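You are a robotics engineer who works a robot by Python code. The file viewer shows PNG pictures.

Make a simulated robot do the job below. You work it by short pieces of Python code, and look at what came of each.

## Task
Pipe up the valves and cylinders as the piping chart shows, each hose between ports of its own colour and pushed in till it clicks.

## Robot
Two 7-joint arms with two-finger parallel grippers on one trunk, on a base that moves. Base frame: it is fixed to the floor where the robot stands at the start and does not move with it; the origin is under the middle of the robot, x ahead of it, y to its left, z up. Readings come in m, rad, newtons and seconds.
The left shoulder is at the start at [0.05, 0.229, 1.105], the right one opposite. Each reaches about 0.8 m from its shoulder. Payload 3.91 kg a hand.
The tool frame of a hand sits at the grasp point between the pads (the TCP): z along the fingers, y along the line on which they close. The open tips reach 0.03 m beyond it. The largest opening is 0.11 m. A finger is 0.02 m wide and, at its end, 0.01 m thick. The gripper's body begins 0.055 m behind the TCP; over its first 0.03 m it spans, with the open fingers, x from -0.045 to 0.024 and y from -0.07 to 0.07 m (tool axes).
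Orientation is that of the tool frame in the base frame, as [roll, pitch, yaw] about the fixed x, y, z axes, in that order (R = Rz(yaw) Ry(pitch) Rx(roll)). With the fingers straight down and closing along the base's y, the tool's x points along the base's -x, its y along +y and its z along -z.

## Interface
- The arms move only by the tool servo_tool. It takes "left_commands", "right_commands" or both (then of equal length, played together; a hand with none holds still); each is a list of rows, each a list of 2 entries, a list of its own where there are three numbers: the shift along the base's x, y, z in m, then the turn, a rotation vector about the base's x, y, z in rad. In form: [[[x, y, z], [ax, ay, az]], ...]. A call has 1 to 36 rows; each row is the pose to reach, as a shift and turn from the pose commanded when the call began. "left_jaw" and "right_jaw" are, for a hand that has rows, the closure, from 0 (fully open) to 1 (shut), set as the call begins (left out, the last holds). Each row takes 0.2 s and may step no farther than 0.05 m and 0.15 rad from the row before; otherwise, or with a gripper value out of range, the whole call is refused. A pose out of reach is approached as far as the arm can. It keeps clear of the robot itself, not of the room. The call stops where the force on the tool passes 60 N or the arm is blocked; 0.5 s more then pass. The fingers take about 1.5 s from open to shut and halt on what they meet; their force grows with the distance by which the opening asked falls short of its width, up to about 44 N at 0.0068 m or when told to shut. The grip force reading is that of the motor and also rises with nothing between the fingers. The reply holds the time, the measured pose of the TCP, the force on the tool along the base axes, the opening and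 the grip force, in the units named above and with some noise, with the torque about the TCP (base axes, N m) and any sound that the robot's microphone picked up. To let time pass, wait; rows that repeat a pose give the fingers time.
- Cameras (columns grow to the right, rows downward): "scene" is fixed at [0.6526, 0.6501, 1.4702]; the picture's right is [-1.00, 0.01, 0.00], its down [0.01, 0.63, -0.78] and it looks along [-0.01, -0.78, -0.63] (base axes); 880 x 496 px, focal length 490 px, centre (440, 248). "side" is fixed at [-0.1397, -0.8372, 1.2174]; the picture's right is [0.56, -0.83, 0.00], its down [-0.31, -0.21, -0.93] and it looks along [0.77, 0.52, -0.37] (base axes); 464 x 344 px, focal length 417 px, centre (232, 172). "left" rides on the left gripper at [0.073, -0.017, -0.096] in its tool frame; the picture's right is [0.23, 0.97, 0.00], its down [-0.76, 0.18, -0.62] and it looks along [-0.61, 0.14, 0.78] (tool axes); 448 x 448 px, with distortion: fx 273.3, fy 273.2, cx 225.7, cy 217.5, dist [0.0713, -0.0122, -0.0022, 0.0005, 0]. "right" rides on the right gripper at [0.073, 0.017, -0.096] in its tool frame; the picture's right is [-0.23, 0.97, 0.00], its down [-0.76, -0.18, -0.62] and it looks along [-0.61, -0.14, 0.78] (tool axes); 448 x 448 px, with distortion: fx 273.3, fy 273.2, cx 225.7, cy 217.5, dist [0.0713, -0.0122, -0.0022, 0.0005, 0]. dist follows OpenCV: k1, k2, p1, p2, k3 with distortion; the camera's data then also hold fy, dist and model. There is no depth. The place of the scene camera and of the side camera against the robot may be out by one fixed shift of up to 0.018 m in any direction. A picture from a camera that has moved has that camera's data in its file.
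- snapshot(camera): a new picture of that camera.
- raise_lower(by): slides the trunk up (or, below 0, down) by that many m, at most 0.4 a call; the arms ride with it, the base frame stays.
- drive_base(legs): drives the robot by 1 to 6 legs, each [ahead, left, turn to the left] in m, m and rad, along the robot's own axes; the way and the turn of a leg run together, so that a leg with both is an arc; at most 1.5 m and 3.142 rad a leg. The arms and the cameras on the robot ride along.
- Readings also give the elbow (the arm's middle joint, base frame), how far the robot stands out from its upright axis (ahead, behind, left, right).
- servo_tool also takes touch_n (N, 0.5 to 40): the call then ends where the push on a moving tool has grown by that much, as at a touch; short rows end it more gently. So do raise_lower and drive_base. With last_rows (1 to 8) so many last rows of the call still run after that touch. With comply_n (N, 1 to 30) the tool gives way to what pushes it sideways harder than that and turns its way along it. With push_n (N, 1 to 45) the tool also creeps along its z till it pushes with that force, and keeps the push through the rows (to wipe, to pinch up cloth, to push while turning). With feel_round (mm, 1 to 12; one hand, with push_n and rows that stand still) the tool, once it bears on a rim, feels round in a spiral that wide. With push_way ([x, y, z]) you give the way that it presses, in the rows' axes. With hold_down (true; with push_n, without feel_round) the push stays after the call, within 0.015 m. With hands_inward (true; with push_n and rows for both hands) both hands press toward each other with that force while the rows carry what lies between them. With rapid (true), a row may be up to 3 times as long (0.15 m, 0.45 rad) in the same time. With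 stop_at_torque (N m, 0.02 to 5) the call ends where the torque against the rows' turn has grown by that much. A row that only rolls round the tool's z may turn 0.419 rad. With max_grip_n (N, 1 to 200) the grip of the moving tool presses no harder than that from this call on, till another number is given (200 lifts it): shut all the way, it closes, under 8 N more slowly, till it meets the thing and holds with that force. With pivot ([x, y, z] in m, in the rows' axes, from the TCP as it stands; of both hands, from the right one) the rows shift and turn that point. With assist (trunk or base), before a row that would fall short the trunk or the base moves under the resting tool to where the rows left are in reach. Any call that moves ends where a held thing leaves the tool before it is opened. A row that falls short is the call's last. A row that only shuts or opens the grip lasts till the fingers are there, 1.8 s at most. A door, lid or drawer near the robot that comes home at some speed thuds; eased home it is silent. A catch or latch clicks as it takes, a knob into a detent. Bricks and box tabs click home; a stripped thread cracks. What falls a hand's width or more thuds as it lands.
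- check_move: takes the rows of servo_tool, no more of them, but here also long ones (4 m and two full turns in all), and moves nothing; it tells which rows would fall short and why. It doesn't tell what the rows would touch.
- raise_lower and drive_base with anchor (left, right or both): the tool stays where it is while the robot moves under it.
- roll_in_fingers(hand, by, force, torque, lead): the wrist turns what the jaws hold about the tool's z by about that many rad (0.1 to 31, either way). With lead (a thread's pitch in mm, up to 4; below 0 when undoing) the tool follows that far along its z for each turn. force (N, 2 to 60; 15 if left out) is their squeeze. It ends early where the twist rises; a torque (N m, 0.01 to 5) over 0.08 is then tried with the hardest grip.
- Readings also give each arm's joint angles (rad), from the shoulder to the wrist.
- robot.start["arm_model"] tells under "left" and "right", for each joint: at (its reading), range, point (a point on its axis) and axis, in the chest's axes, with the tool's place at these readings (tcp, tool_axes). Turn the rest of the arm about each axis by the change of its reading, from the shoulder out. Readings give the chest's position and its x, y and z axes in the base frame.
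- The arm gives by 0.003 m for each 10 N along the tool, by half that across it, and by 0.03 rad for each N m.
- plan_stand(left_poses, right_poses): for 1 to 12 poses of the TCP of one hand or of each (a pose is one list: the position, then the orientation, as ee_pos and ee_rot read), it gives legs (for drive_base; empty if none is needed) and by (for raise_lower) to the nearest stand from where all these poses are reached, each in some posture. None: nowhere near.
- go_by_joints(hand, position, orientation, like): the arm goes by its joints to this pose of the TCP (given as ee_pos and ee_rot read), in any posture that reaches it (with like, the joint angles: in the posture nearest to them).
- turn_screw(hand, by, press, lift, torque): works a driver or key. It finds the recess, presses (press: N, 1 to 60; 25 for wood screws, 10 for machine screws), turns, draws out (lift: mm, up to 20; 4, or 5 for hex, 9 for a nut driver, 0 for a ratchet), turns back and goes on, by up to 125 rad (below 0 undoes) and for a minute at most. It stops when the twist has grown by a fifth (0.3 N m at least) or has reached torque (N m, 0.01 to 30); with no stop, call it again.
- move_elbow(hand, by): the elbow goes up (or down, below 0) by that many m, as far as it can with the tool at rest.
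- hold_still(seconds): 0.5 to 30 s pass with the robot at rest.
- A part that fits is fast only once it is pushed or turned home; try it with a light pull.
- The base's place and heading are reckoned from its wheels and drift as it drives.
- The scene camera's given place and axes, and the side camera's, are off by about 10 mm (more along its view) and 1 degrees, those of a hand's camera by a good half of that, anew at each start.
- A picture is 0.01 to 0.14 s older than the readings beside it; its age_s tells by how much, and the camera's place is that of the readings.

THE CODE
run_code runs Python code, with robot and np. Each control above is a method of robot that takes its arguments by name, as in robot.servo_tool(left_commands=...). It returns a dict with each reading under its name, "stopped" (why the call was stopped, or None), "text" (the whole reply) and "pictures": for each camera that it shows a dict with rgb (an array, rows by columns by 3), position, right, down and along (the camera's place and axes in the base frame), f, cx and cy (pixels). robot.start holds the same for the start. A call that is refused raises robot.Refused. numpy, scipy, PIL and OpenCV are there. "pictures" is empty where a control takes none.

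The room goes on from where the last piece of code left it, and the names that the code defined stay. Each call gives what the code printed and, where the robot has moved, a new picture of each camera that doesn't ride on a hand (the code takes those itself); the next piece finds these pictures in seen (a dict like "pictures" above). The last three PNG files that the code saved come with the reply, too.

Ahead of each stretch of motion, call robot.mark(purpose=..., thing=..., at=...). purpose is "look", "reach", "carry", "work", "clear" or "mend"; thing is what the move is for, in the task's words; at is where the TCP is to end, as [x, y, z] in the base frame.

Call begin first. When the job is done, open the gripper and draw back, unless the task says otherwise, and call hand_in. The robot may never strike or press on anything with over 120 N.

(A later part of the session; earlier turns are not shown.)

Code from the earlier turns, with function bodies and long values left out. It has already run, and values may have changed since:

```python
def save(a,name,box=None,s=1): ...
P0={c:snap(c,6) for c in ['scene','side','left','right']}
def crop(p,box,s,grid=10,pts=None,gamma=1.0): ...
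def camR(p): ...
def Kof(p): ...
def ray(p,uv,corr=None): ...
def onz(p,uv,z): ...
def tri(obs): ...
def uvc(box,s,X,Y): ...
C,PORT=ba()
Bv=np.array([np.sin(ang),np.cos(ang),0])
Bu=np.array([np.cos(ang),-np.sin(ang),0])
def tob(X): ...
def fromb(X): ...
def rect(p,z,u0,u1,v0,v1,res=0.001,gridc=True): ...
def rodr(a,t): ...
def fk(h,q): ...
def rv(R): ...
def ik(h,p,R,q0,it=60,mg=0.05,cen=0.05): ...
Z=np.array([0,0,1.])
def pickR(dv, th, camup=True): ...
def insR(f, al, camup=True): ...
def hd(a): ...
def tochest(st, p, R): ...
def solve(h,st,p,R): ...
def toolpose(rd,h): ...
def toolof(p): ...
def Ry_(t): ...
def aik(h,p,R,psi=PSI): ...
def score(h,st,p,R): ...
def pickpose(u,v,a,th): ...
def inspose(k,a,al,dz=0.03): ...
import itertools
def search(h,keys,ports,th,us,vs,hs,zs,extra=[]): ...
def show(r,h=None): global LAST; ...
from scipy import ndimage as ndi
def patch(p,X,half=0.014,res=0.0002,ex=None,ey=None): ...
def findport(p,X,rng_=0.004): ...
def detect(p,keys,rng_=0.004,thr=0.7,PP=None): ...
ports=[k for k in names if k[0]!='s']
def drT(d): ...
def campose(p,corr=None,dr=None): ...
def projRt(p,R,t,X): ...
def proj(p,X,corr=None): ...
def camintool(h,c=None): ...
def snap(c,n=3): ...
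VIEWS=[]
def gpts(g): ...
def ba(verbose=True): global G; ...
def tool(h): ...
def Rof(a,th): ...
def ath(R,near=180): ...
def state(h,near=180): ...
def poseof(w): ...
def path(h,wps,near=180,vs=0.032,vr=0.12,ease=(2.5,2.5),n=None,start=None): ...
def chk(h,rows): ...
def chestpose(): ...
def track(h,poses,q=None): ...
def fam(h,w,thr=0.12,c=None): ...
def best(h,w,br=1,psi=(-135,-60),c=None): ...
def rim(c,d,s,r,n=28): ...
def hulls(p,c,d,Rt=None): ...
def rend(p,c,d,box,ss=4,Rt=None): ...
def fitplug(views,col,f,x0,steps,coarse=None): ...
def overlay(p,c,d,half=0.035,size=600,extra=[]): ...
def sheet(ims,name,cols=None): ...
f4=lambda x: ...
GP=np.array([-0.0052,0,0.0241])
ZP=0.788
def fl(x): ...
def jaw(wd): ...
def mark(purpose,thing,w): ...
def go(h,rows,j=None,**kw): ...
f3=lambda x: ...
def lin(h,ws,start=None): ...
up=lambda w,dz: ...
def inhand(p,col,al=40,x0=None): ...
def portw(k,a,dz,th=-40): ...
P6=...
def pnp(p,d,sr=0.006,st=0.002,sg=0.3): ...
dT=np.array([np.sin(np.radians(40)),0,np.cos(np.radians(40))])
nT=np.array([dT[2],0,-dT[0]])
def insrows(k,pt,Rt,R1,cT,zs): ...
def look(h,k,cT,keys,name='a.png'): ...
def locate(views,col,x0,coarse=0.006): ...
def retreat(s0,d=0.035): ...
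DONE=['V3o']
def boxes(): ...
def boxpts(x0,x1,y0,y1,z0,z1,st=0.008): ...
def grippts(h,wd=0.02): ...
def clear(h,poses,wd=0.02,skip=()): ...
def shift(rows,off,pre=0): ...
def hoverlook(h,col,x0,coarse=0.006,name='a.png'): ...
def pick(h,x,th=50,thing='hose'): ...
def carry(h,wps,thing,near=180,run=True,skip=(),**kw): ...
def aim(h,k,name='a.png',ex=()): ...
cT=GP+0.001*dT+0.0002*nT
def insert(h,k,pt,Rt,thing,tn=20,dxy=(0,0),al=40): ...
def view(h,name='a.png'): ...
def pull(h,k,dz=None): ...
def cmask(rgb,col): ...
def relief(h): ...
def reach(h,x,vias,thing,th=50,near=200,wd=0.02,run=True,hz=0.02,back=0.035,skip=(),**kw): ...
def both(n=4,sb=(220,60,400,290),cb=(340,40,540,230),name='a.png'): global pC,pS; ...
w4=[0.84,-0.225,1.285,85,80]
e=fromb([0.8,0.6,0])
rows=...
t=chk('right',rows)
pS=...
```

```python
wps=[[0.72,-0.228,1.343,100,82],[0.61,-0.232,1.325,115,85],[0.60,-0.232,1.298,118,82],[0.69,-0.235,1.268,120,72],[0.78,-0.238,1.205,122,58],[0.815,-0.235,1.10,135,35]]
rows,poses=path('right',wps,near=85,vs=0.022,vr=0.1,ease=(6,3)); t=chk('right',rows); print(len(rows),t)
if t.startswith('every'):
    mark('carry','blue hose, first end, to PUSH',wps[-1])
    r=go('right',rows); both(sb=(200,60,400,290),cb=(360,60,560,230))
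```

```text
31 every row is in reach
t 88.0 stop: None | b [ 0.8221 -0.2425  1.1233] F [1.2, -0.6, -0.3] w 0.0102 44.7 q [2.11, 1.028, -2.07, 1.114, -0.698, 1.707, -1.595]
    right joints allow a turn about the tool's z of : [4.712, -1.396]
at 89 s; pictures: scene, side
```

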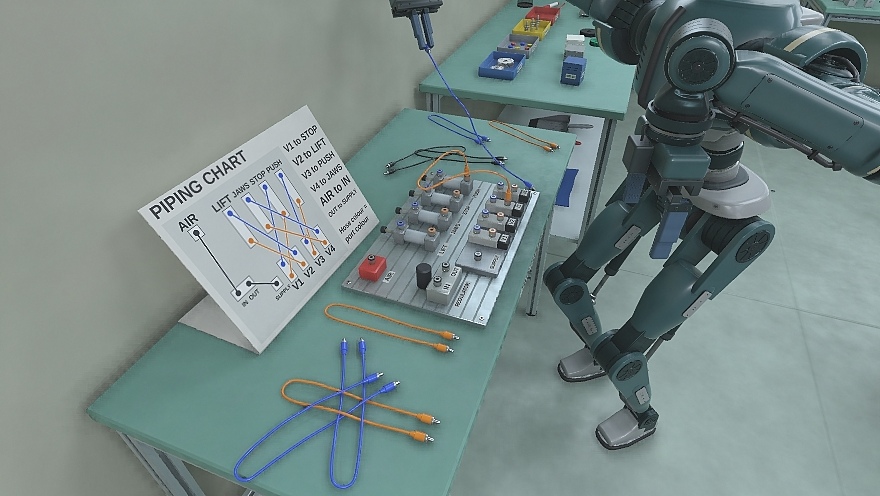

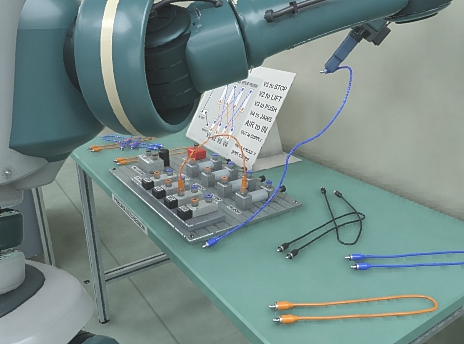

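```python
print('B',tob(onz(pS,(213,242.5),ZP)))
wps=[[0.865,-0.275,1.06,170,0],[0.84,-0.255,0.99,200,-28]]
rows,poses=path('right',wps,near=135,vs=0.025,vr=0.11); t=chk('right',rows); print(len(rows),t,clear('right',poses,0.012))
if t.startswith('every'):
    r=go('right',rows); both(sb=(200,60,400,290),cb=(360,60,560,230),name='b.png')
```

```text
B [ 0.5393 -0.2238  0.788 ]
17 every row is in reach {'body': (91.2, 'wall', 3), 'cam': (178.2, 'wall', 1), 'wrist': (63.2, 'wall', 2), 'fing': (153.4, 'wall', 5)}
t 95.1 stop: None | b [ 0.8262 -0.2621  1.0097] F [-0.2, -0.4, 0.6] w 0.0102 44.1 q [2.087, 1.326, -2.117, 1.95, -1.885, 1.192, -2.145]
    right joints allow a turn about the tool's z of : [5.061, -0.873]
at 95 s; pictures: scene, side
```

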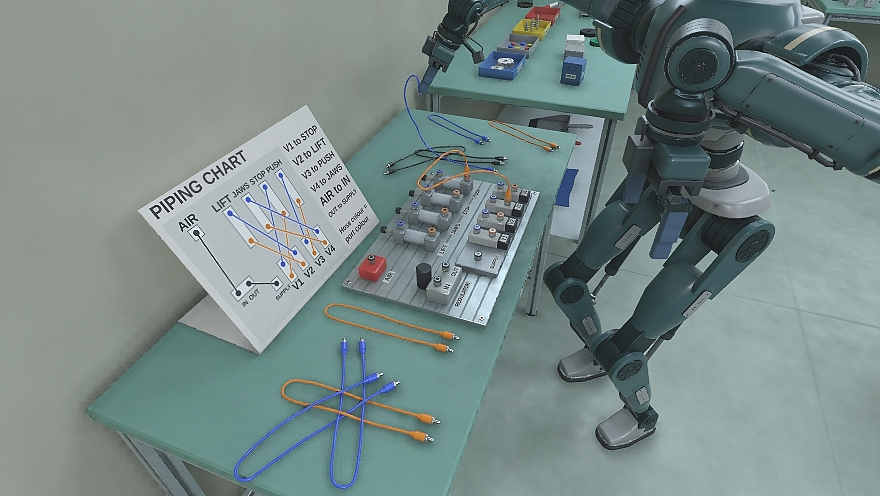

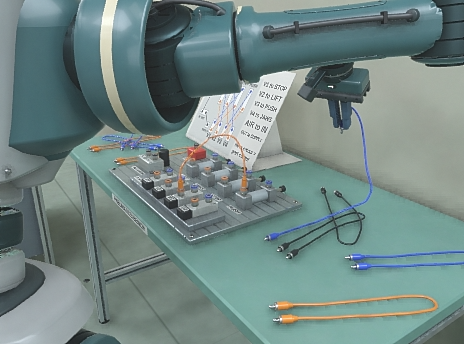

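```python
wT=portw('PUSHb',220,0.036)
if carry('right',[up(wT,0.025)+[0.008,-0.01,0,-3,1],wT],'blue hose, first end, to PUSH',near=200,vs=0.025):
    p,pt,Rt,d=aim('right','PUSHb')
```

```text
11 every row is in reach {'body': (50.7, 'PUSHoplug', 8), 'cam': (79.9, 'PUSHoplug', 8), 'wrist': (97.9, 'PUSHoplug', 8), 'fing': (24.5, 'PUSHb', 8)}
t 98.0 stop: None | b [ 0.7294 -0.1505  0.8905] F [0.6, 0.1, 0.2] w 0.0102 44.2 q [1.651, 1.077, -2.135, 2.135, -2.594, 0.923, -1.66]
    right joints allow a turn about the tool's z of : [5.76, -1.571]
['PUSHb', 'STOPb', 'STOPo'] rms 0.03 shift [-3.0788 -2.5252 -0.1385] sd [0.4785 0.2893 0.3087] 
plug-port mm [-0.297  -1.4438 34.0487] [220.3 -39.9]
at 98 s; pictures: scene, side, a.png
```

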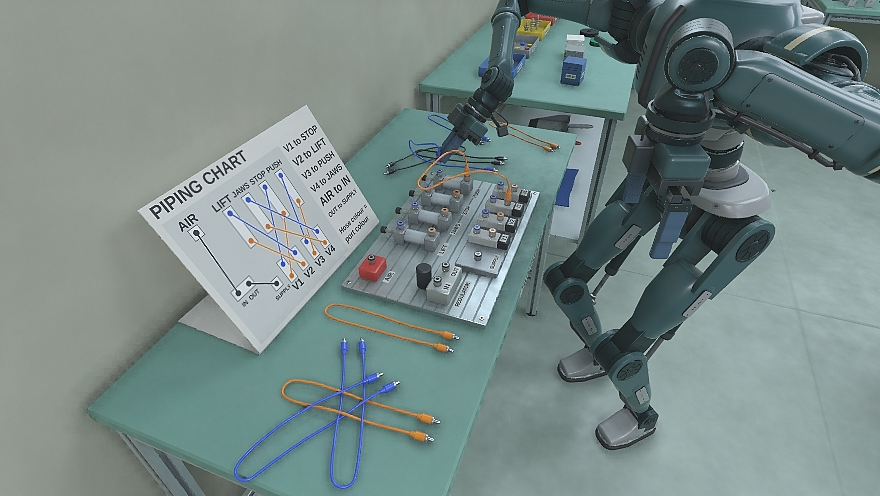

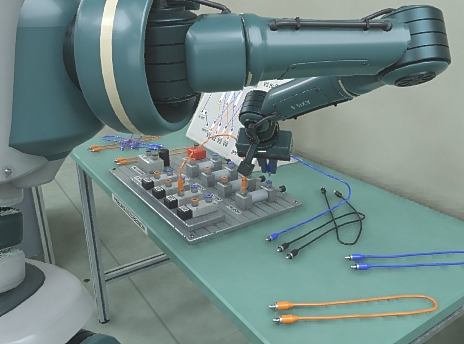

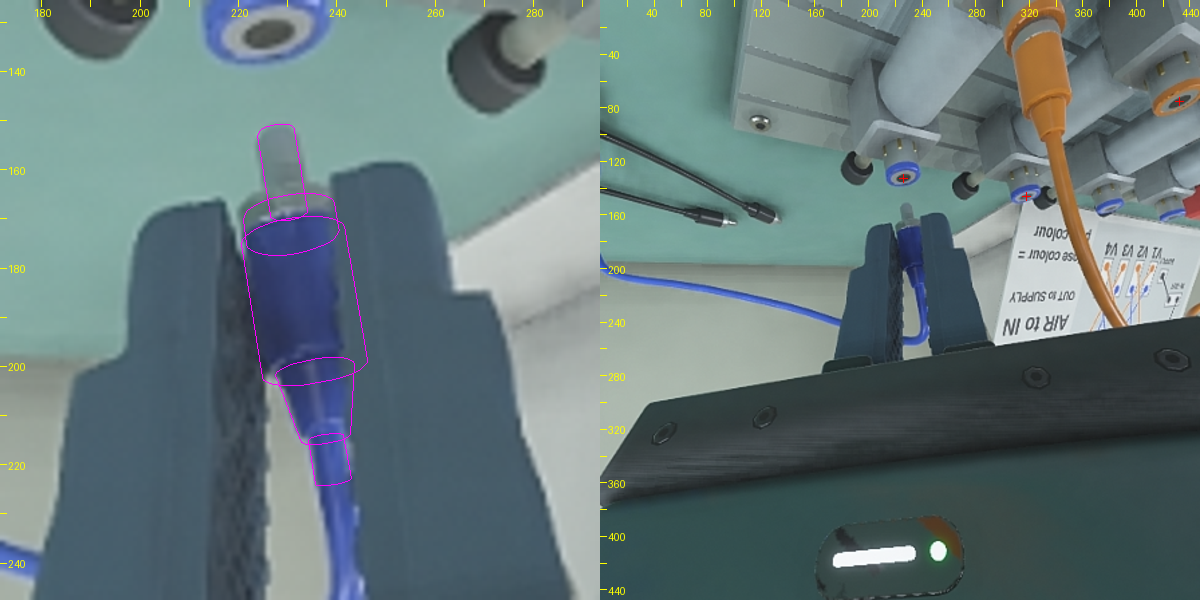

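```python
def plugin(h,k,pt,Rt,thing,**kw):
    r=insert(h,k,pt,Rt,thing,**kw); ok=False
    if 'snap' in str(r.get('heard')): ok=pull(h,k)
    else: print('NO SNAP')
    return ok
ok=plugin('right','PUSHb',pt,Rt,'blue hose, first end, into PUSH')
p=view('right')
pS=snap('side',4); pC=snap('scene',4)
g=tob(onz(pS,(273,237),ZP)); x=locate([pS],'b',[g[0],g[1],180])
sheet([overlay(pS,*f3(x),size=500),rect(pS,ZP,0.55,0.95,-0.45,-0.1,0.0007)],'b.png')
```

```text
t 101.5 stop: stopped in row 13 (right hand): the force on the tool changed by as much as was asked; the commanded pose now lies on the row's line, as far along as the tool got | b [ 0.7282 -0.149   0.8689] F [-4.0, -2.6, 2.9] w 0.0102 43.8 q [1.574, 1.054, -2.128, 2.101, -2.686, 0.908, -1.602]
    right joints allow a turn about the tool's z of : [5.76, -1.745]
    heard : snap
    stopped in row 13 (right hand) : the force on the tool changed by as much as was asked; the commanded pose now lies on the row's line, as far along as the tool got
height over port about 11.2
t 102.4 stop: None | b [ 0.7286 -0.1489  0.8693] F [-0.6, 0.9, -5.5] w 0.0102 44.4 q [1.583, 1.056, -2.128, 2.1, -2.66, 0.904, -1.618]
    left_mean force : [0.2, -0.11, -0.04]
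    right_mean force : [-0.31, 0.54, -4.5]
    right joints allow a turn about the tool's z of : [5.76, -1.571]
HOLDS [-0.31, 0.54, -4.5]
plug [  0.6519  -0.2724 184.809 ] 0.59
at 102 s; pictures: scene, side, a.png, b.png
```

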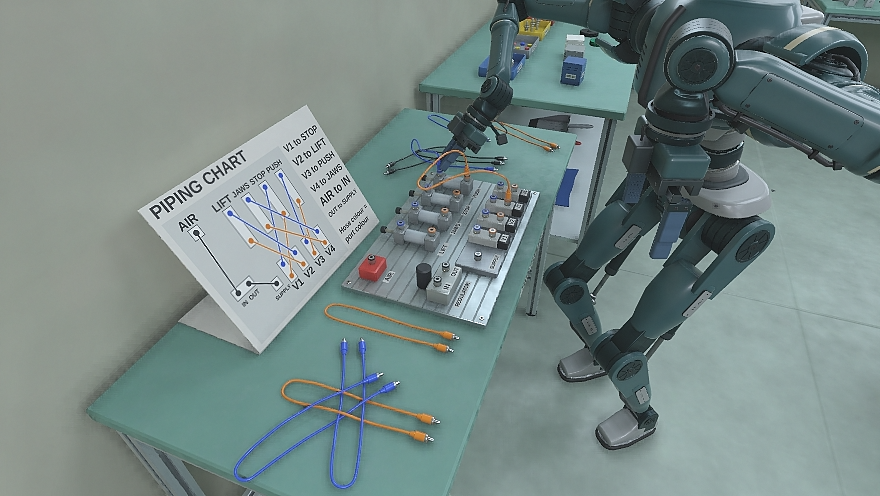

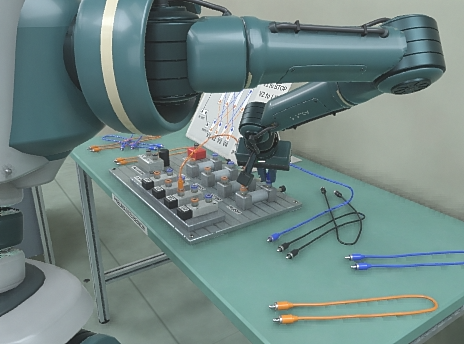

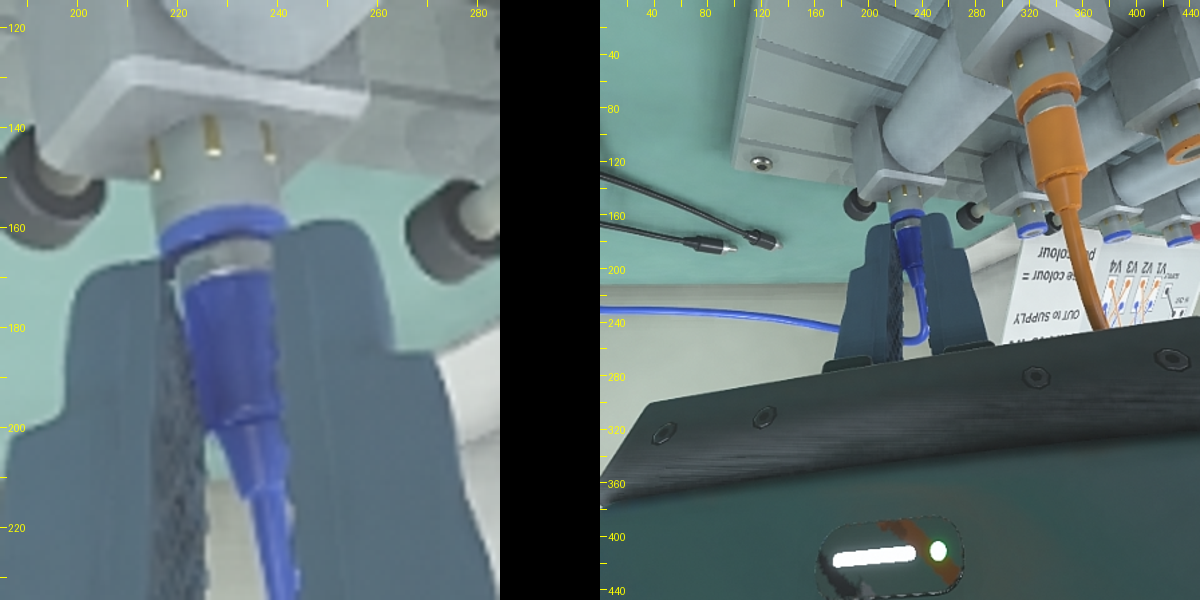

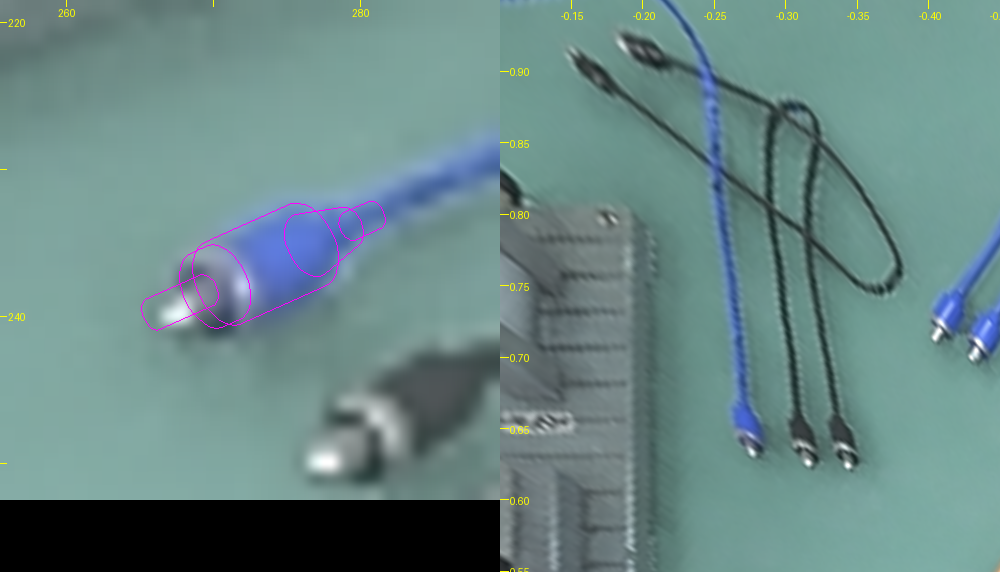

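```python
c,Rc=chestpose()
for a in (120,135,180,230,240,250,260,270,285):
    w=portw('V3b',a,0.012); cl=clear('right',[poseof(w)],0.018,skip=('V3b','V3'))
    print(a,[round(float(best('right',up(w,0.02),psi=(-150,-40),c=(c+Z*dz,Rc))[0]),2) for dz in (0,0.06,0.11)],best('right',up(w,0.02),psi=(-150,-40))[1].round(2),cl['fing'],cl['body'],cl['cam'])
print(LAST['trunk travel left (down, up)'])
```

```text
120 [0.35, 0.36, 0.35] [ 1.73 -0.03 -2.21  1.46 -1.34  1.66 -0.07] (-1.5, 'V3oplug', 0) (50.9, 'V3oplug', 0) (35.4, 'V1o', 0)
135 [0.36, 0.37, 0.37] [ 1.76 -0.03 -2.21  1.6  -1.48  1.62 -0.16] (-4.9, 'V3oplug', 0) (46.1, 'V3oplug', 0) (39.6, 'V1', 0)
180 [0.39, 0.38, 0.38] [ 1.74  0.15 -2.17  2.05 -2.06  1.59 -0.49] (2.8, 'V3oplug', 0) (41.1, 'V3oplug', 0) (85.0, 'table', 0)
230 [0.17, 0.0, -0.09] [ 1.78  0.54 -2.33  2.34 -2.7   1.17 -1.13] (-3.7, 'V3oplug', 0) (47.2, 'V3oplug', 0) (63.4, 'V4', 0)
240 [0.14, -0.04, -0.16] [ 1.32  0.85 -1.85  2.35 -2.73  1.17 -1.73] (-1.8, 'V3oplug', 0) (50.7, 'V3oplug', 0) (65.1, 'V4', 0)
250 [0.18, 0.09, 0.02] [ 1.42  0.91 -1.94  2.33 -2.68  0.96 -1.89] (-0.5, 'V3oplug', 0) (53.7, 'V4o', 0) (68.9, 'V4', 0)
260 [0.22, 0.28, 0.2] [ 1.64  0.91 -2.18  2.29 -2.63  0.71 -1.97] (2.9, 'V3oplug', 0) (44.9, 'PUSHoplug', 0) (73.2, 'V4o', 0)
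270 [0.28, 0.39, 0.32] [ 1.75  0.91 -2.28  2.24 -2.49  0.5  -2.21] (4.9, 'V3oplug', 0) (34.8, 'PUSHoplug', 0) (77.5, 'V4o', 0)
285 [0.3, 0.43, 0.54] [ 0.25  0.59 -0.38  2.13 -2.1   1.41  2.7 ] (8.2, 'V3oplug', 0) (29.2, 'PUSHoplug', 0) (71.3, 'PUSHoplug', 0)
[-0.384, 0.119]
at 102 s; pictures: none, as the robot has not moved
```

```python
if reach('right',x,[[0.675,-0.235,0.90,202,0]],'blue hose, second end',near=220):
    p,x=hoverlook('right','b',x)
```

```text
21 every row is in reach 
path {'body': (34.2, 'board', 16), 'cam': (112.8, 'PUSHoplug', 16), 'wrist': (75.3, 'board', 16), 'fing': (23.9, 'PUSHoplug', 0)} 
pick {'body': (15.3, 'board', 0), 'cam': (102.3, 'PUSHoplug', 0), 'wrist': (56.7, 'board', 0), 'fing': (47.0, 'board', 0)}
t 107.0 stop: None | b [ 0.6666 -0.2689  0.8275] F [-0.3, 0.3, 0.3] w 0.0204 0.0 q [1.405, 0.946, -2.053, 1.349, -0.843, 1.536, -2.389]
    right joints allow a turn about the tool's z of : [5.585, -0.698]
plug [  0.6527  -0.2724 189.7247] 0.94
hand [  0.6514  -0.2708   0.8079 185.2285  49.6101]
at 107 s; pictures: scene, side, a.png
```

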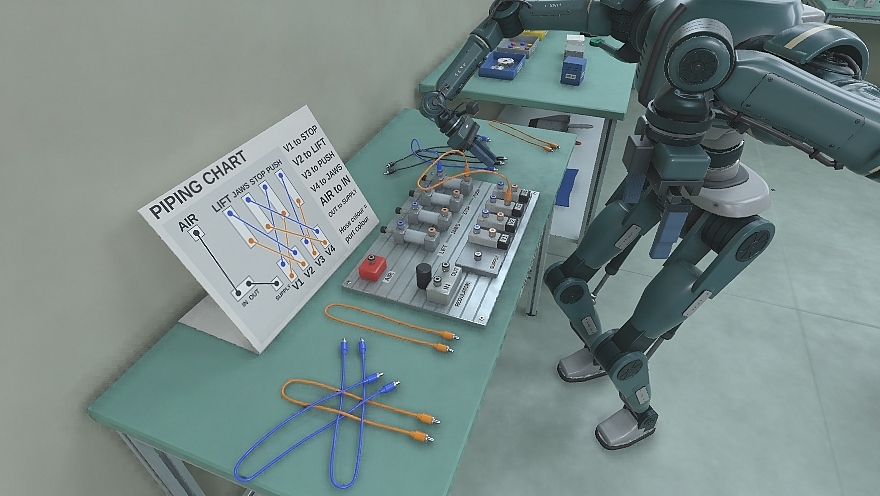

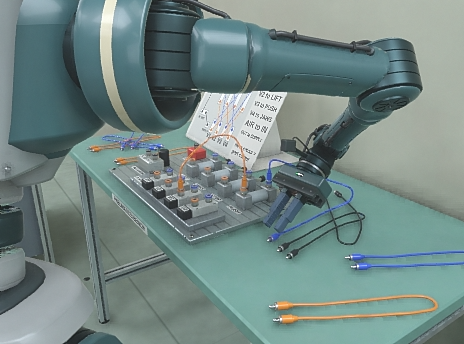

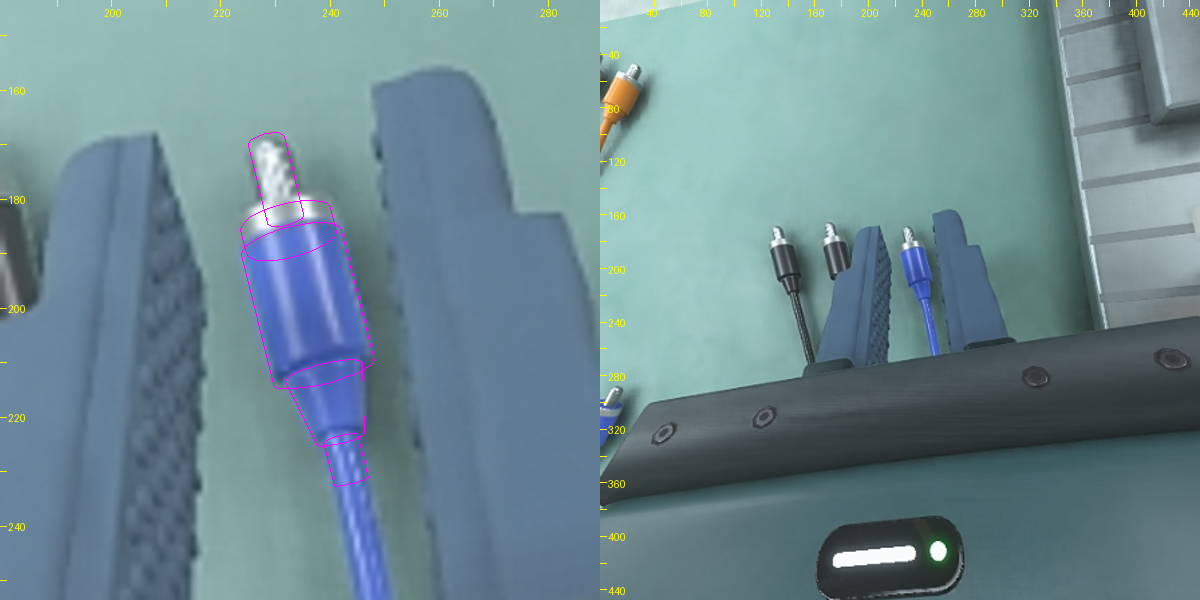

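```python
if pick('right',x):
    wT=portw('V3b',268,0.036); s=state('right',x[2])
    if carry('right',[s+[-0.003,0,0.04,2,-5],[0.598,-0.19,0.905,228,-3],up(wT,0.016)+[0,-0.008,0,-3,2],wT],'blue hose, second end, to V3',near=x[2]):
        p,pt,Rt,d=aim('right','V3b')
```

```text
t 109.5 stop: stopped in row 10 (right hand): the force on the tool changed by as much as was asked; the commanded pose now lies on the row's line, as far along as the tool got | b [ 0.6661 -0.2715  0.8067] F [0.9, 0.3, 0.3] w 0.0204 0.2 q [1.384, 0.883, -2.098, 1.283, -0.841, 1.539, -2.484]
    right joints allow a turn about the tool's z of : [5.585, -0.524]
    stopped in row 10 (right hand) : the force on the tool changed by as much as was asked; the commanded pose now lies on the row's line, as far along as the tool got
at [  0.6514  -0.2747   0.7867 189.5843  50.206 ]
t 110.8 stop: None | b [ 0.6661 -0.2715  0.8067] F [0.3, -0.3, 0.3] w 0.0105 44.1 q [1.384, 0.883, -2.098, 1.283, -0.843, 1.539, -2.484]
    left_mean force : [-0.14, 0.17, -0.51]
    right_mean force : [-0.17, 0.28, 0.18]
    right joints allow a turn about the tool's z of : [5.585, -0.524]
21 every row is in reach {'body': (54.0, 'PUSHoplug', 1), 'cam': (94.3, 'V4o', 18), 'wrist': (80.1, 'PUSHbplug', 0), 'fing': (11.8, 'V3oplug', 18)}
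t 115.4 stop: None | b [ 0.5853 -0.0864  0.895 ] F [-0.9, 0.1, 0.4] w 0.0105 43.9 q [1.566, 0.977, -2.07, 2.25, -2.436, 0.607, -2.327]
    right joints allow a turn about the tool's z of : [6.283, -1.222]
['STOPo', 'V4o', 'V1o'] rms 0.17 shift [13.2825  0.8659  2.4683] sd [0.2189 0.4108 0.4176] 
plug-port mm [10.1056  6.8576 37.1432] [271.4 -38.1]
at 115 s; pictures: scene, side, a.png
```

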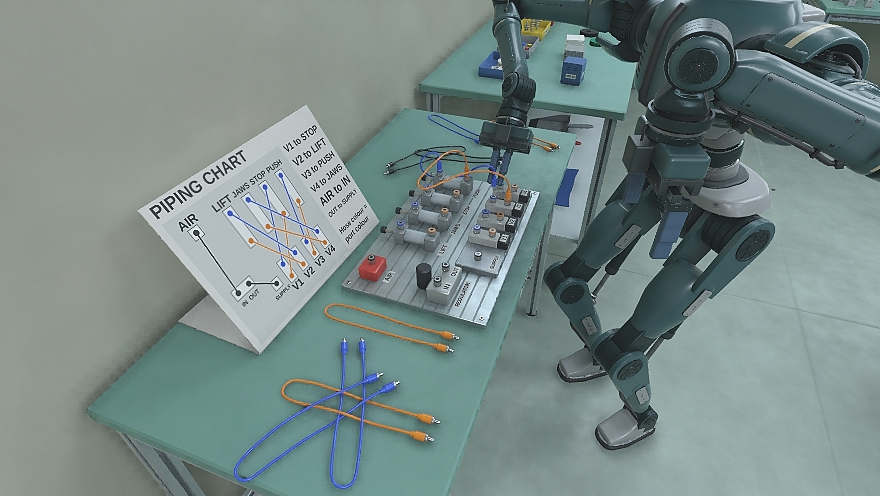

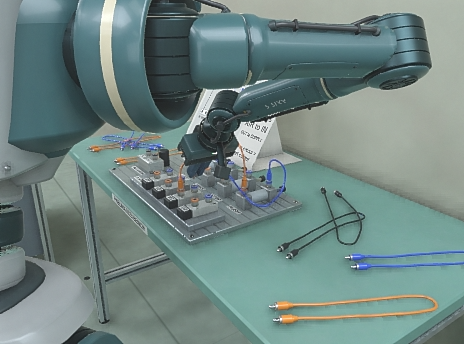

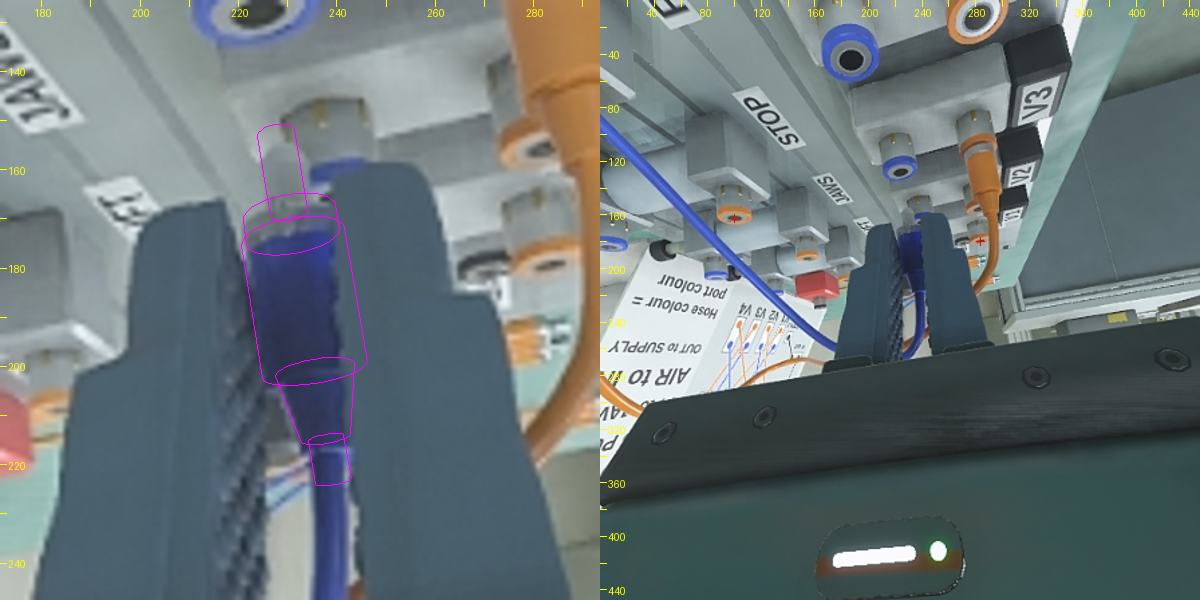

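```python
d=detect(p,[k for k in ports if k not in DONE],0.008,0.8)
for k,v in d.items(): print(k,v[0].round(1),round(float(v[1]),2),v[2]*1000)
def axial(p,col):
    pt_,Rt_=toolof(p); best_=None
    M=cmask(p['rgb'],col) if col!='k' else None
    g=p['rgb'][...,1]
    ss=np.arange(0.002,0.014,0.0001); c0=GP+0.0002*nT
    Rc,tc=camintool(p['cam']); v=tc-c0; v-=(v@dT)*dT; v/=np.linalg.norm(v); w=np.cross(dT,v)
    prof=[]
    for s_ in ss:
        uv=projRt(p,Rc,tc,np.array([c0+s_*dT+0.006*(v*np.cos(t)+w*np.sin(t)) for t in (-.35,-.15,0,.15,.35)]))
        prof.append(np.mean([ndi.map_coordinates(p['rgb'][...,i],[uv[:,1],uv[:,0]],order=1) for i in range(3)],1))
    prof=np.array(prof); r_,g_,b_=prof.T; s=prof.sum(1)+15
    f={'o':(r_-b_)/s,'b':(b_-g_)/s,'k':-g_}[col]
    gr=-np.gradient(ndi.gaussian_filter1d(f,4)); i=np.argmax(gr[5:-5])+5
    return ss[i]-0.008
print(axial(P6,'o'),axial(p,'b'))
def aim(h,k,col,name='a.png',ex=(),p=None):
    global cT
    p=p or snap(h,3); keys=[q for q in ports if q not in DONE and q not in ex]
    t=campose(p)[1]; keys=[q for q in keys if (t[2]-PORT[q][2])/np.linalg.norm(t-PORT[q])>0.26 or q==k]
    d=detect(p,keys,0.009,0.88); d={q:v for q,v in d.items() if 22<v[0].min() and v[0].max()<426}
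    if k not in d: print('TARGET NOT SEEN')
    bestd=None
    others=[q for q in d if q!=k]
    for n in range(len(others),-1,-1):
        c=[]
        for sub in itertools.combinations(others,n):
            dd={q:d[q] for q in list(sub)+([k] if k in d else [])}
            if not dd: continue
            (pt,Rt),x,e,sd=pnp(p,dd)
            if np.abs(e).max()<0.6 and np.abs(x[:3]).max()<0.012 and np.abs(x[3:]).max()<0.005: c.append(((x[:3]/.006)@(x[:3]/.006)+(x[3:]/.002)@(x[3:]/.002)+(e**2).sum()/.09,dd))
        if c: bestd=min(c,key=lambda z:z[0])[1]; break
    d=bestd; (pt,Rt),x,e,sd=pnp(p,d)
    ax=axial(p,col); cT=GP+ax*dT+0.0002*nT
    print(list(d),'rms',np.sqrt((e**2).mean()).round(2),'rot',x[:3]*1000,'shift',x[3:]*1000,'sd',sd[3:]*1000,'\naxial',round(ax*1000,1),'plug-port mm',tob(pt+Rt@cT-PORT[k])*1000,np.round(ath(Rt),1))
    p_,R_=toolof(p)
    sheet([overlay(p,p_+R_@cT,R_@dT),crop(p,(0,0,448,448),600/448,grid=20,pts=[v[0] for v in d.values()])],name)
    return p,pt,Rt,d
p,pt,Rt,d=aim('right','V3b','b',p=p)
```

```text
STOPo [100.2 162.4] 0.96 [-0.8  0.4  0. ]
JAWSb [ 86.1 207.5] 0.9 [-0.8  0.   0. ]
JAWSo [154.6 192.7] 0.92 [-0.6 -0.6  0. ]
V4b [187.4  44.6] 0.91 [-0.   1.4  0. ]
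V4o [311. -27.] 3.4028234663852886e+38 [-8. -8.  0.]
V3b [224.  128.3] 0.97 [0.2 0.6 0. ]
V2o [282.1 155.9] 0.87 [ 1.4 -0.4  0. ]
V1o [283.4 179.5] 0.94 [ 1.  -1.4  0. ]
0.0006999999999999888 -0.0009000000000000084
['STOPo', 'JAWSb', 'JAWSo', 'V4b', 'V1o', 'V3b'] rms 0.06 rot [1.1776 1.2274 2.8513] shift [-1.1468 -2.1695  1.0223] sd [0.2026 0.2659 0.2922] 
axial -0.9 plug-port mm [ 0.2223 -0.5507 38.3401] [268.2 -40.4]
at 115 s; pictures: a.png
```

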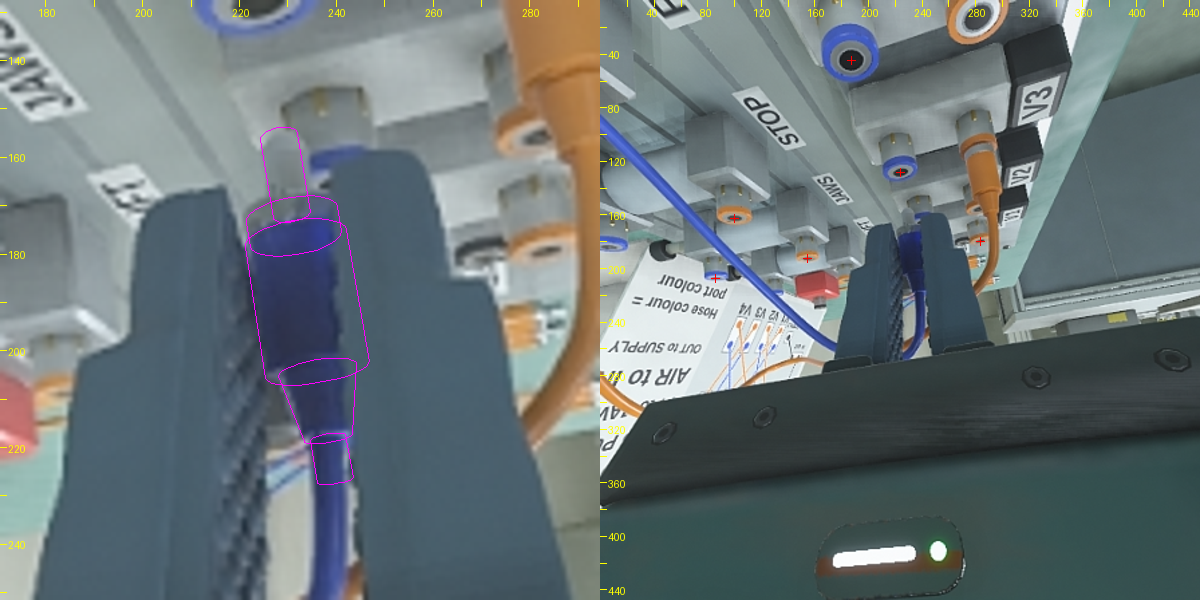

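```python
VIEWS.append((p,{k:v[0] for k,v in d.items()},0.3))
ok=plugin('right','V3b',pt,Rt,'blue hose, second end, into V3')
p=view('right')
pS=snap('side',8); pC=snap('scene',8)
sheet([crop(pS,(260,175,380,270),9,gamma=.6)],'b.png')
```

```text
t 118.1 stop: stopped in row 11 (right hand): the force on the tool changed by as much as was asked; the commanded pose now lies on the row's line, as far along as the tool got | b [ 0.5832 -0.0869  0.8745] F [-3.7, -3.1, 1.8] w 0.0105 44.0 q [1.506, 0.963, -2.061, 2.217, -2.494, 0.595, -2.313]
    right joints allow a turn about the tool's z of : [6.283, -1.222]
    stopped in row 11 (right hand) : the force on the tool changed by as much as was asked; the commanded pose now lies on the row's line, as far along as the tool got
height over port about 19.7
NO SNAP
at 118 s; pictures: scene, side, a.png, b.png
```

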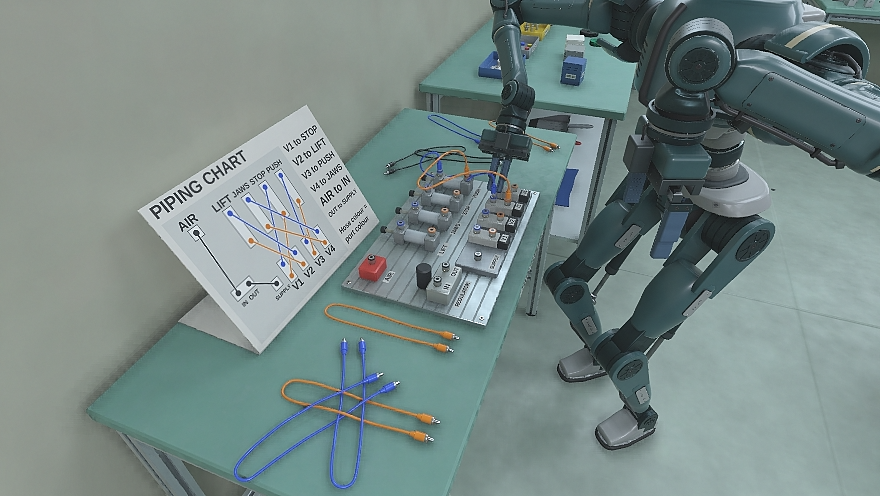

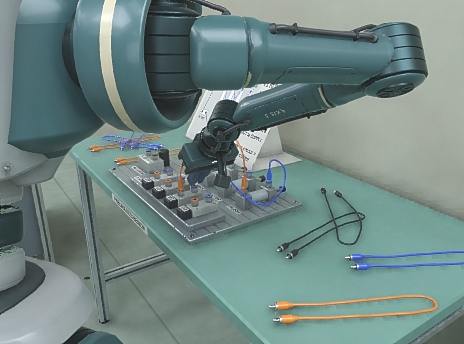

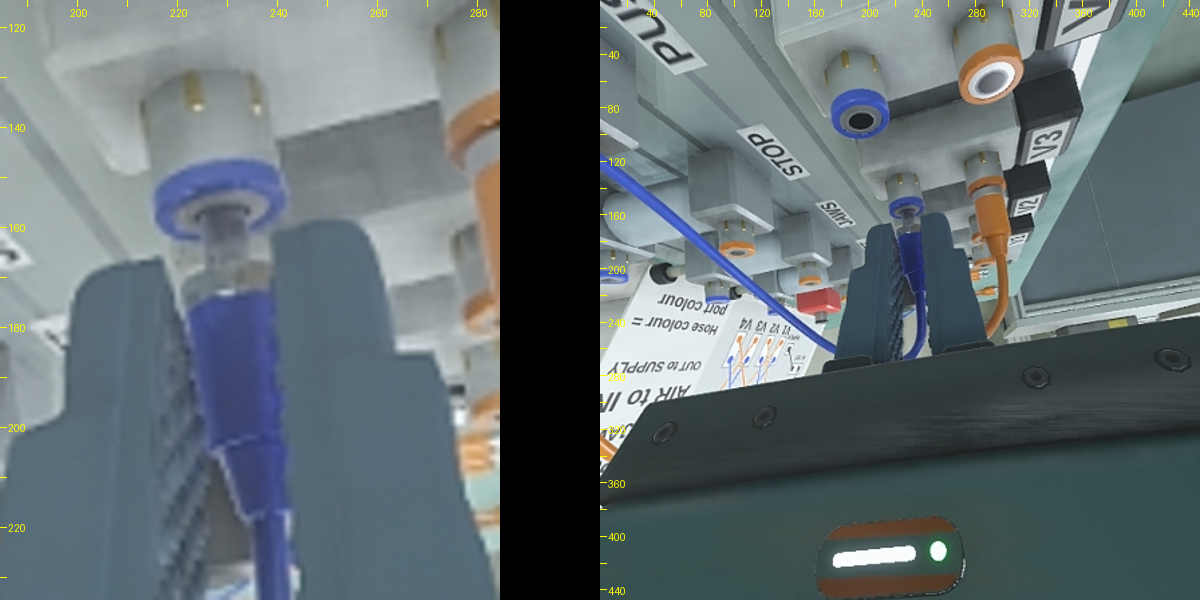

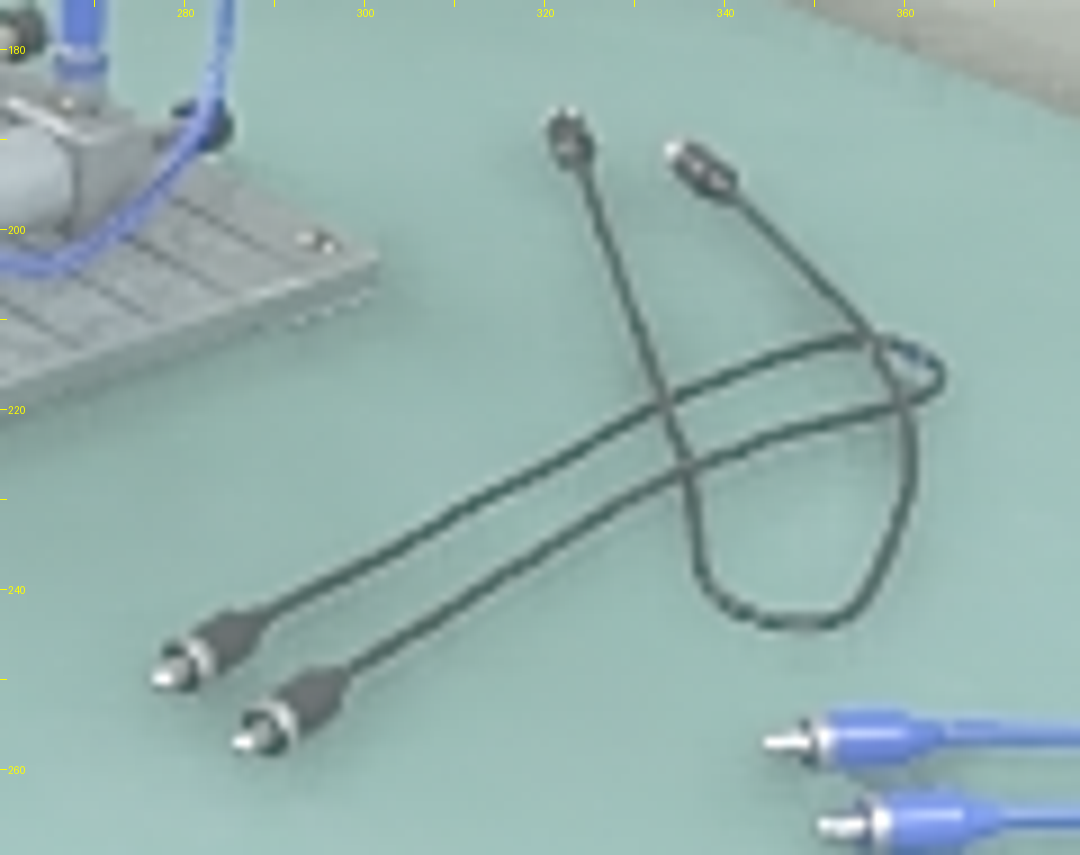

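```python
p,pt,Rt,d=aim('right','V3b','b',p=p,ex=('V3b',))
print(tob(LAST['right_contact_force']),tob(LAST['right_ft_torque']))
pp=dict(p); 
def projT(p,pt,Rt,X):
    Rc,tc=camintool(p['cam']); return projRt(p,Rt@Rc,pt+Rt@tc,X)
ring=[PORT['V3b']+r_*(np.cos(t)*Bu+np.sin(t)*Bv) for r_ in(0.0032,0.0072) for t in np.linspace(0,6.28,12,endpoint=False)]
crop(p,(208,135,252,185),18,pts=projT(p,pt,Rt,np.array(ring)),gamma=.7).save('a.png')
```

```text
TARGET NOT SEEN
['STOPo', 'V4b'] rms 0.04 rot [ 0.4896 -3.6149 -2.1617] shift [-1.9646 -1.7913  0.6478] sd [0.703  0.9105 0.8119] 
axial -1.2 plug-port mm [ 0.3439  0.1052 19.562 ] [268.1 -40.1]
[-2.3054 -4.2409  1.8   ] [-0.1111  0.0637  0.03  ]
at 118 s; pictures: a.png
```

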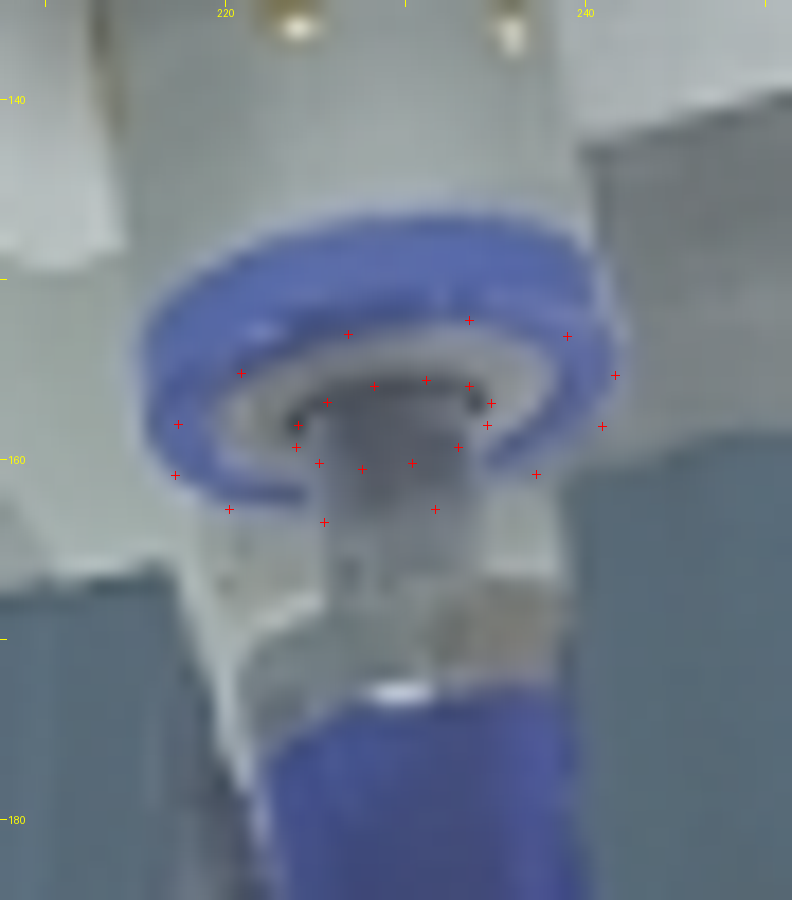

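```python
def repush(h,k,tn=22,depth=0.019):
    F=np.array(LAST[h+'_contact_force']); o=np.array([F[0],F[1],0])*0.00022
    rows=[[fl(o+Z*z),[0,0,0]] for z in [0.0005]+list(-np.arange(0.001,depth+1e-6,0.002))]
    z1=tool(h)[0][2]; r=go(h,rows,touch_n=tn); print('sank',round((z1-tool(h)[0][2])*1000,1),'F',tob(r[h+'_contact_force']))
    if 'snap' in str(r.get('heard')): return pull(h,k)
    print('NO SNAP'); return False
ok=repush('right','V3b'); p=view('right')
```

```text
t 121.0 stop: stopped in row 11 (right hand): the force on the tool changed by as much as was asked; the commanded pose now lies on the row's line, as far along as the tool got | b [ 0.5855 -0.0877  0.8689] F [-2.6, -2.4, 3.0] w 0.0105 43.6 q [1.473, 0.963, -2.054, 2.203, -2.522, 0.583, -2.309]
    right joints allow a turn about the tool's z of : [6.283, -1.222]
    heard : snap
    stopped in row 11 (right hand) : the force on the tool changed by as much as was asked; the commanded pose now lies on the row's line, as far along as the tool got
sank 7.2 F [-1.5387 -3.1863  3.    ]
t 122.0 stop: None | b [ 0.585  -0.0868  0.8689] F [-0.8, -2.1, -8.4] w 0.0105 43.8 q [1.48, 0.953, -2.053, 2.208, -2.508, 0.613, -2.302]
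    left_mean force : [0.06, -0.3, -0.1]
    right_mean force : [-0.65, -2.17, -7.2]
    right joints allow a turn about the tool's z of : [6.283, -1.222]
HOLDS [-0.65, -2.17, -7.2]
at 122 s; pictures: scene, side, a.png
```

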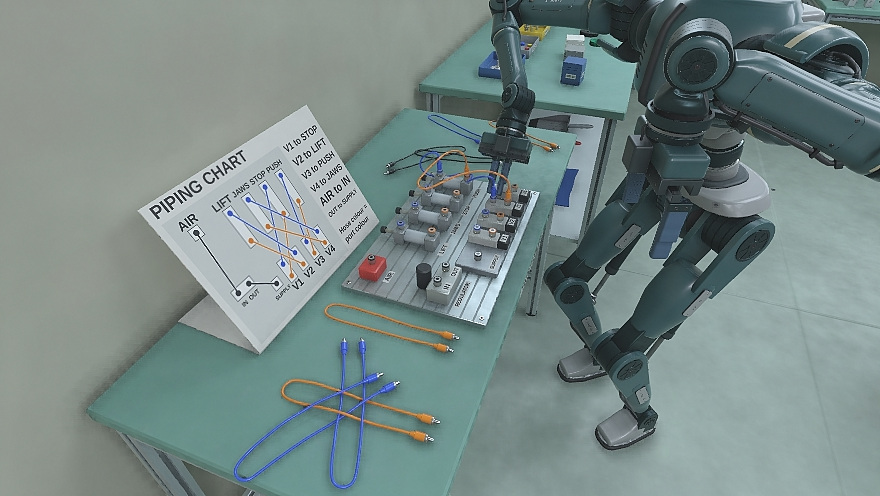

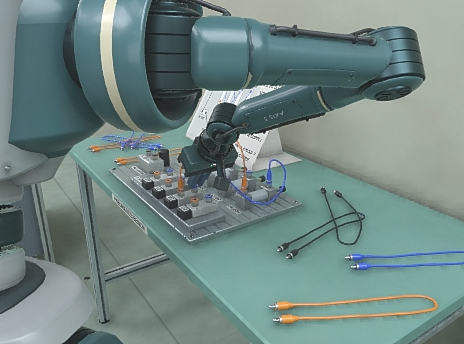

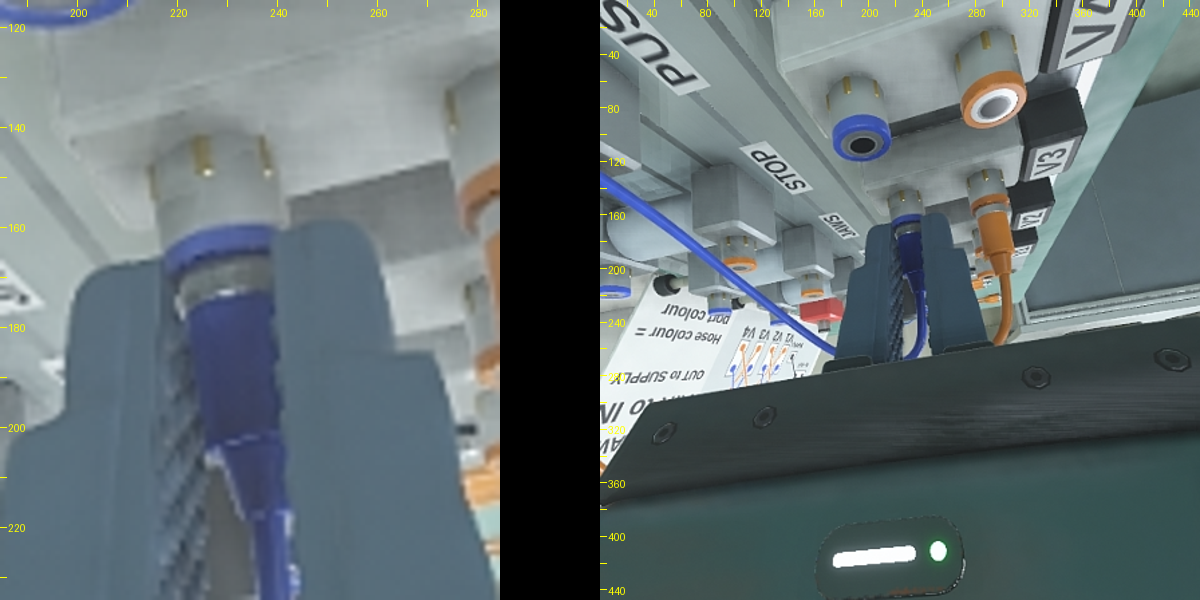

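```python
NOFF=-0.0006
src_aim=None
def aim(h,k,col,name='a.png',ex=(),p=None):
    global cT
    p=p or snap(h,3); keys=[q for q in ports if q not in DONE and q not in ex]
    t=campose(p)[1]; keys=[q for q in keys if (t[2]-PORT[q][2])/np.linalg.norm(t-PORT[q])>0.26 or q==k]
    d=detect(p,keys,0.009,0.88); d={q:v for q,v in d.items() if 22<v[0].min() and v[0].max()<426 and v[1]<1.01}
    if k not in d: print('TARGET NOT SEEN')
    bestd=None
    others=[q for q in d if q!=k]
    for n in range(len(others),-1,-1):
        c=[]
        for sub in itertools.combinations(others,n):
            dd={q:d[q] for q in list(sub)+([k] if k in d else [])}
            if not dd: continue
            (pt,Rt),x,e,sd=pnp(p,dd)
            if np.abs(e).max()<0.6 and np.abs(x[:3]).max()<0.012 and np.abs(x[3:]).max()<0.005: c.append(((x[:3]/.006)@(x[:3]/.006)+(x[3:]/.002)@(x[3:]/.002)+(e**2).sum()/.09,dd))
        if c: bestd=min(c,key=lambda z:z[0])[1]; break
    d=bestd; (pt,Rt),x,e,sd=pnp(p,d)
    ax=axial(p,col); cT=GP+ax*dT+NOFF*nT
    print(list(d),'rms',np.sqrt((e**2).mean()).round(2),'rot',x[:3]*1000,'shift',x[3:]*1000,'sd',sd[3:]*1000,'\naxial',round(ax*1000,1),'plug-port mm',tob(pt+Rt@cT-PORT[k])*1000,np.round(ath(Rt),1))
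    p_,R_=toolof(p)
    sheet([overlay(p,p_+R_@cT,R_@dT),crop(p,(0,0,448,448),600/448,grid=20,pts=[v[0] for v in d.values()])],name)
    return p,pt,Rt,d
def wouldsee(h,w,X):
    pt,Rt=poseof(w); return projT(P0[h],pt,Rt,np.array([fromb(q) for q in X]))
XC=[(0.81,-0.287,.787),(0.785,-0.312,.787),(0.875,-0.29,.787),(0.853,-0.32,.787),(0.90,-0.165,.788),(0.918,-0.20,.788)]
for w in ([0.83,-0.215,0.87,140,15],[0.85,-0.24,0.85,150,20],[0.86,-0.25,0.85,160,25],[0.87,-0.25,0.86,140,15],[0.87,-0.26,0.85,130,10]):
    print(w,wouldsee('right',w,XC).round().tolist(),best('right',w)[0].round(2))
```

```text
[0.83, -0.215, 0.87, 140, 15] [[171.0, 207.0], [134.0, 211.0], [225.0, 248.0], [189.0, 256.0], [343.0, 162.0], [327.0, 206.0]] 0.71
[0.85, -0.24, 0.85, 150, 20] [[160.0, 172.0], [116.0, 169.0], [213.0, 232.0], [170.0, 235.0], [362.0, 152.0], [335.0, 201.0]] 0.64
[0.86, -0.25, 0.85, 160, 25] [[165.0, 147.0], [120.0, 136.0], [207.0, 219.0], [163.0, 214.0], [368.0, 162.0], [334.0, 207.0]] 0.38
[0.87, -0.25, 0.86, 140, 15] [[149.0, 151.0], [106.0, 156.0], [212.0, 201.0], [172.0, 211.0], [346.0, 89.0], [327.0, 147.0]] 0.68
[0.87, -0.26, 0.85, 130, 10] [[148.0, 151.0], [107.0, 164.0], [223.0, 191.0], [184.0, 209.0], [353.0, 39.0], [338.0, 111.0]] 0.74
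at 122 s; pictures: none, as the robot has not moved
```

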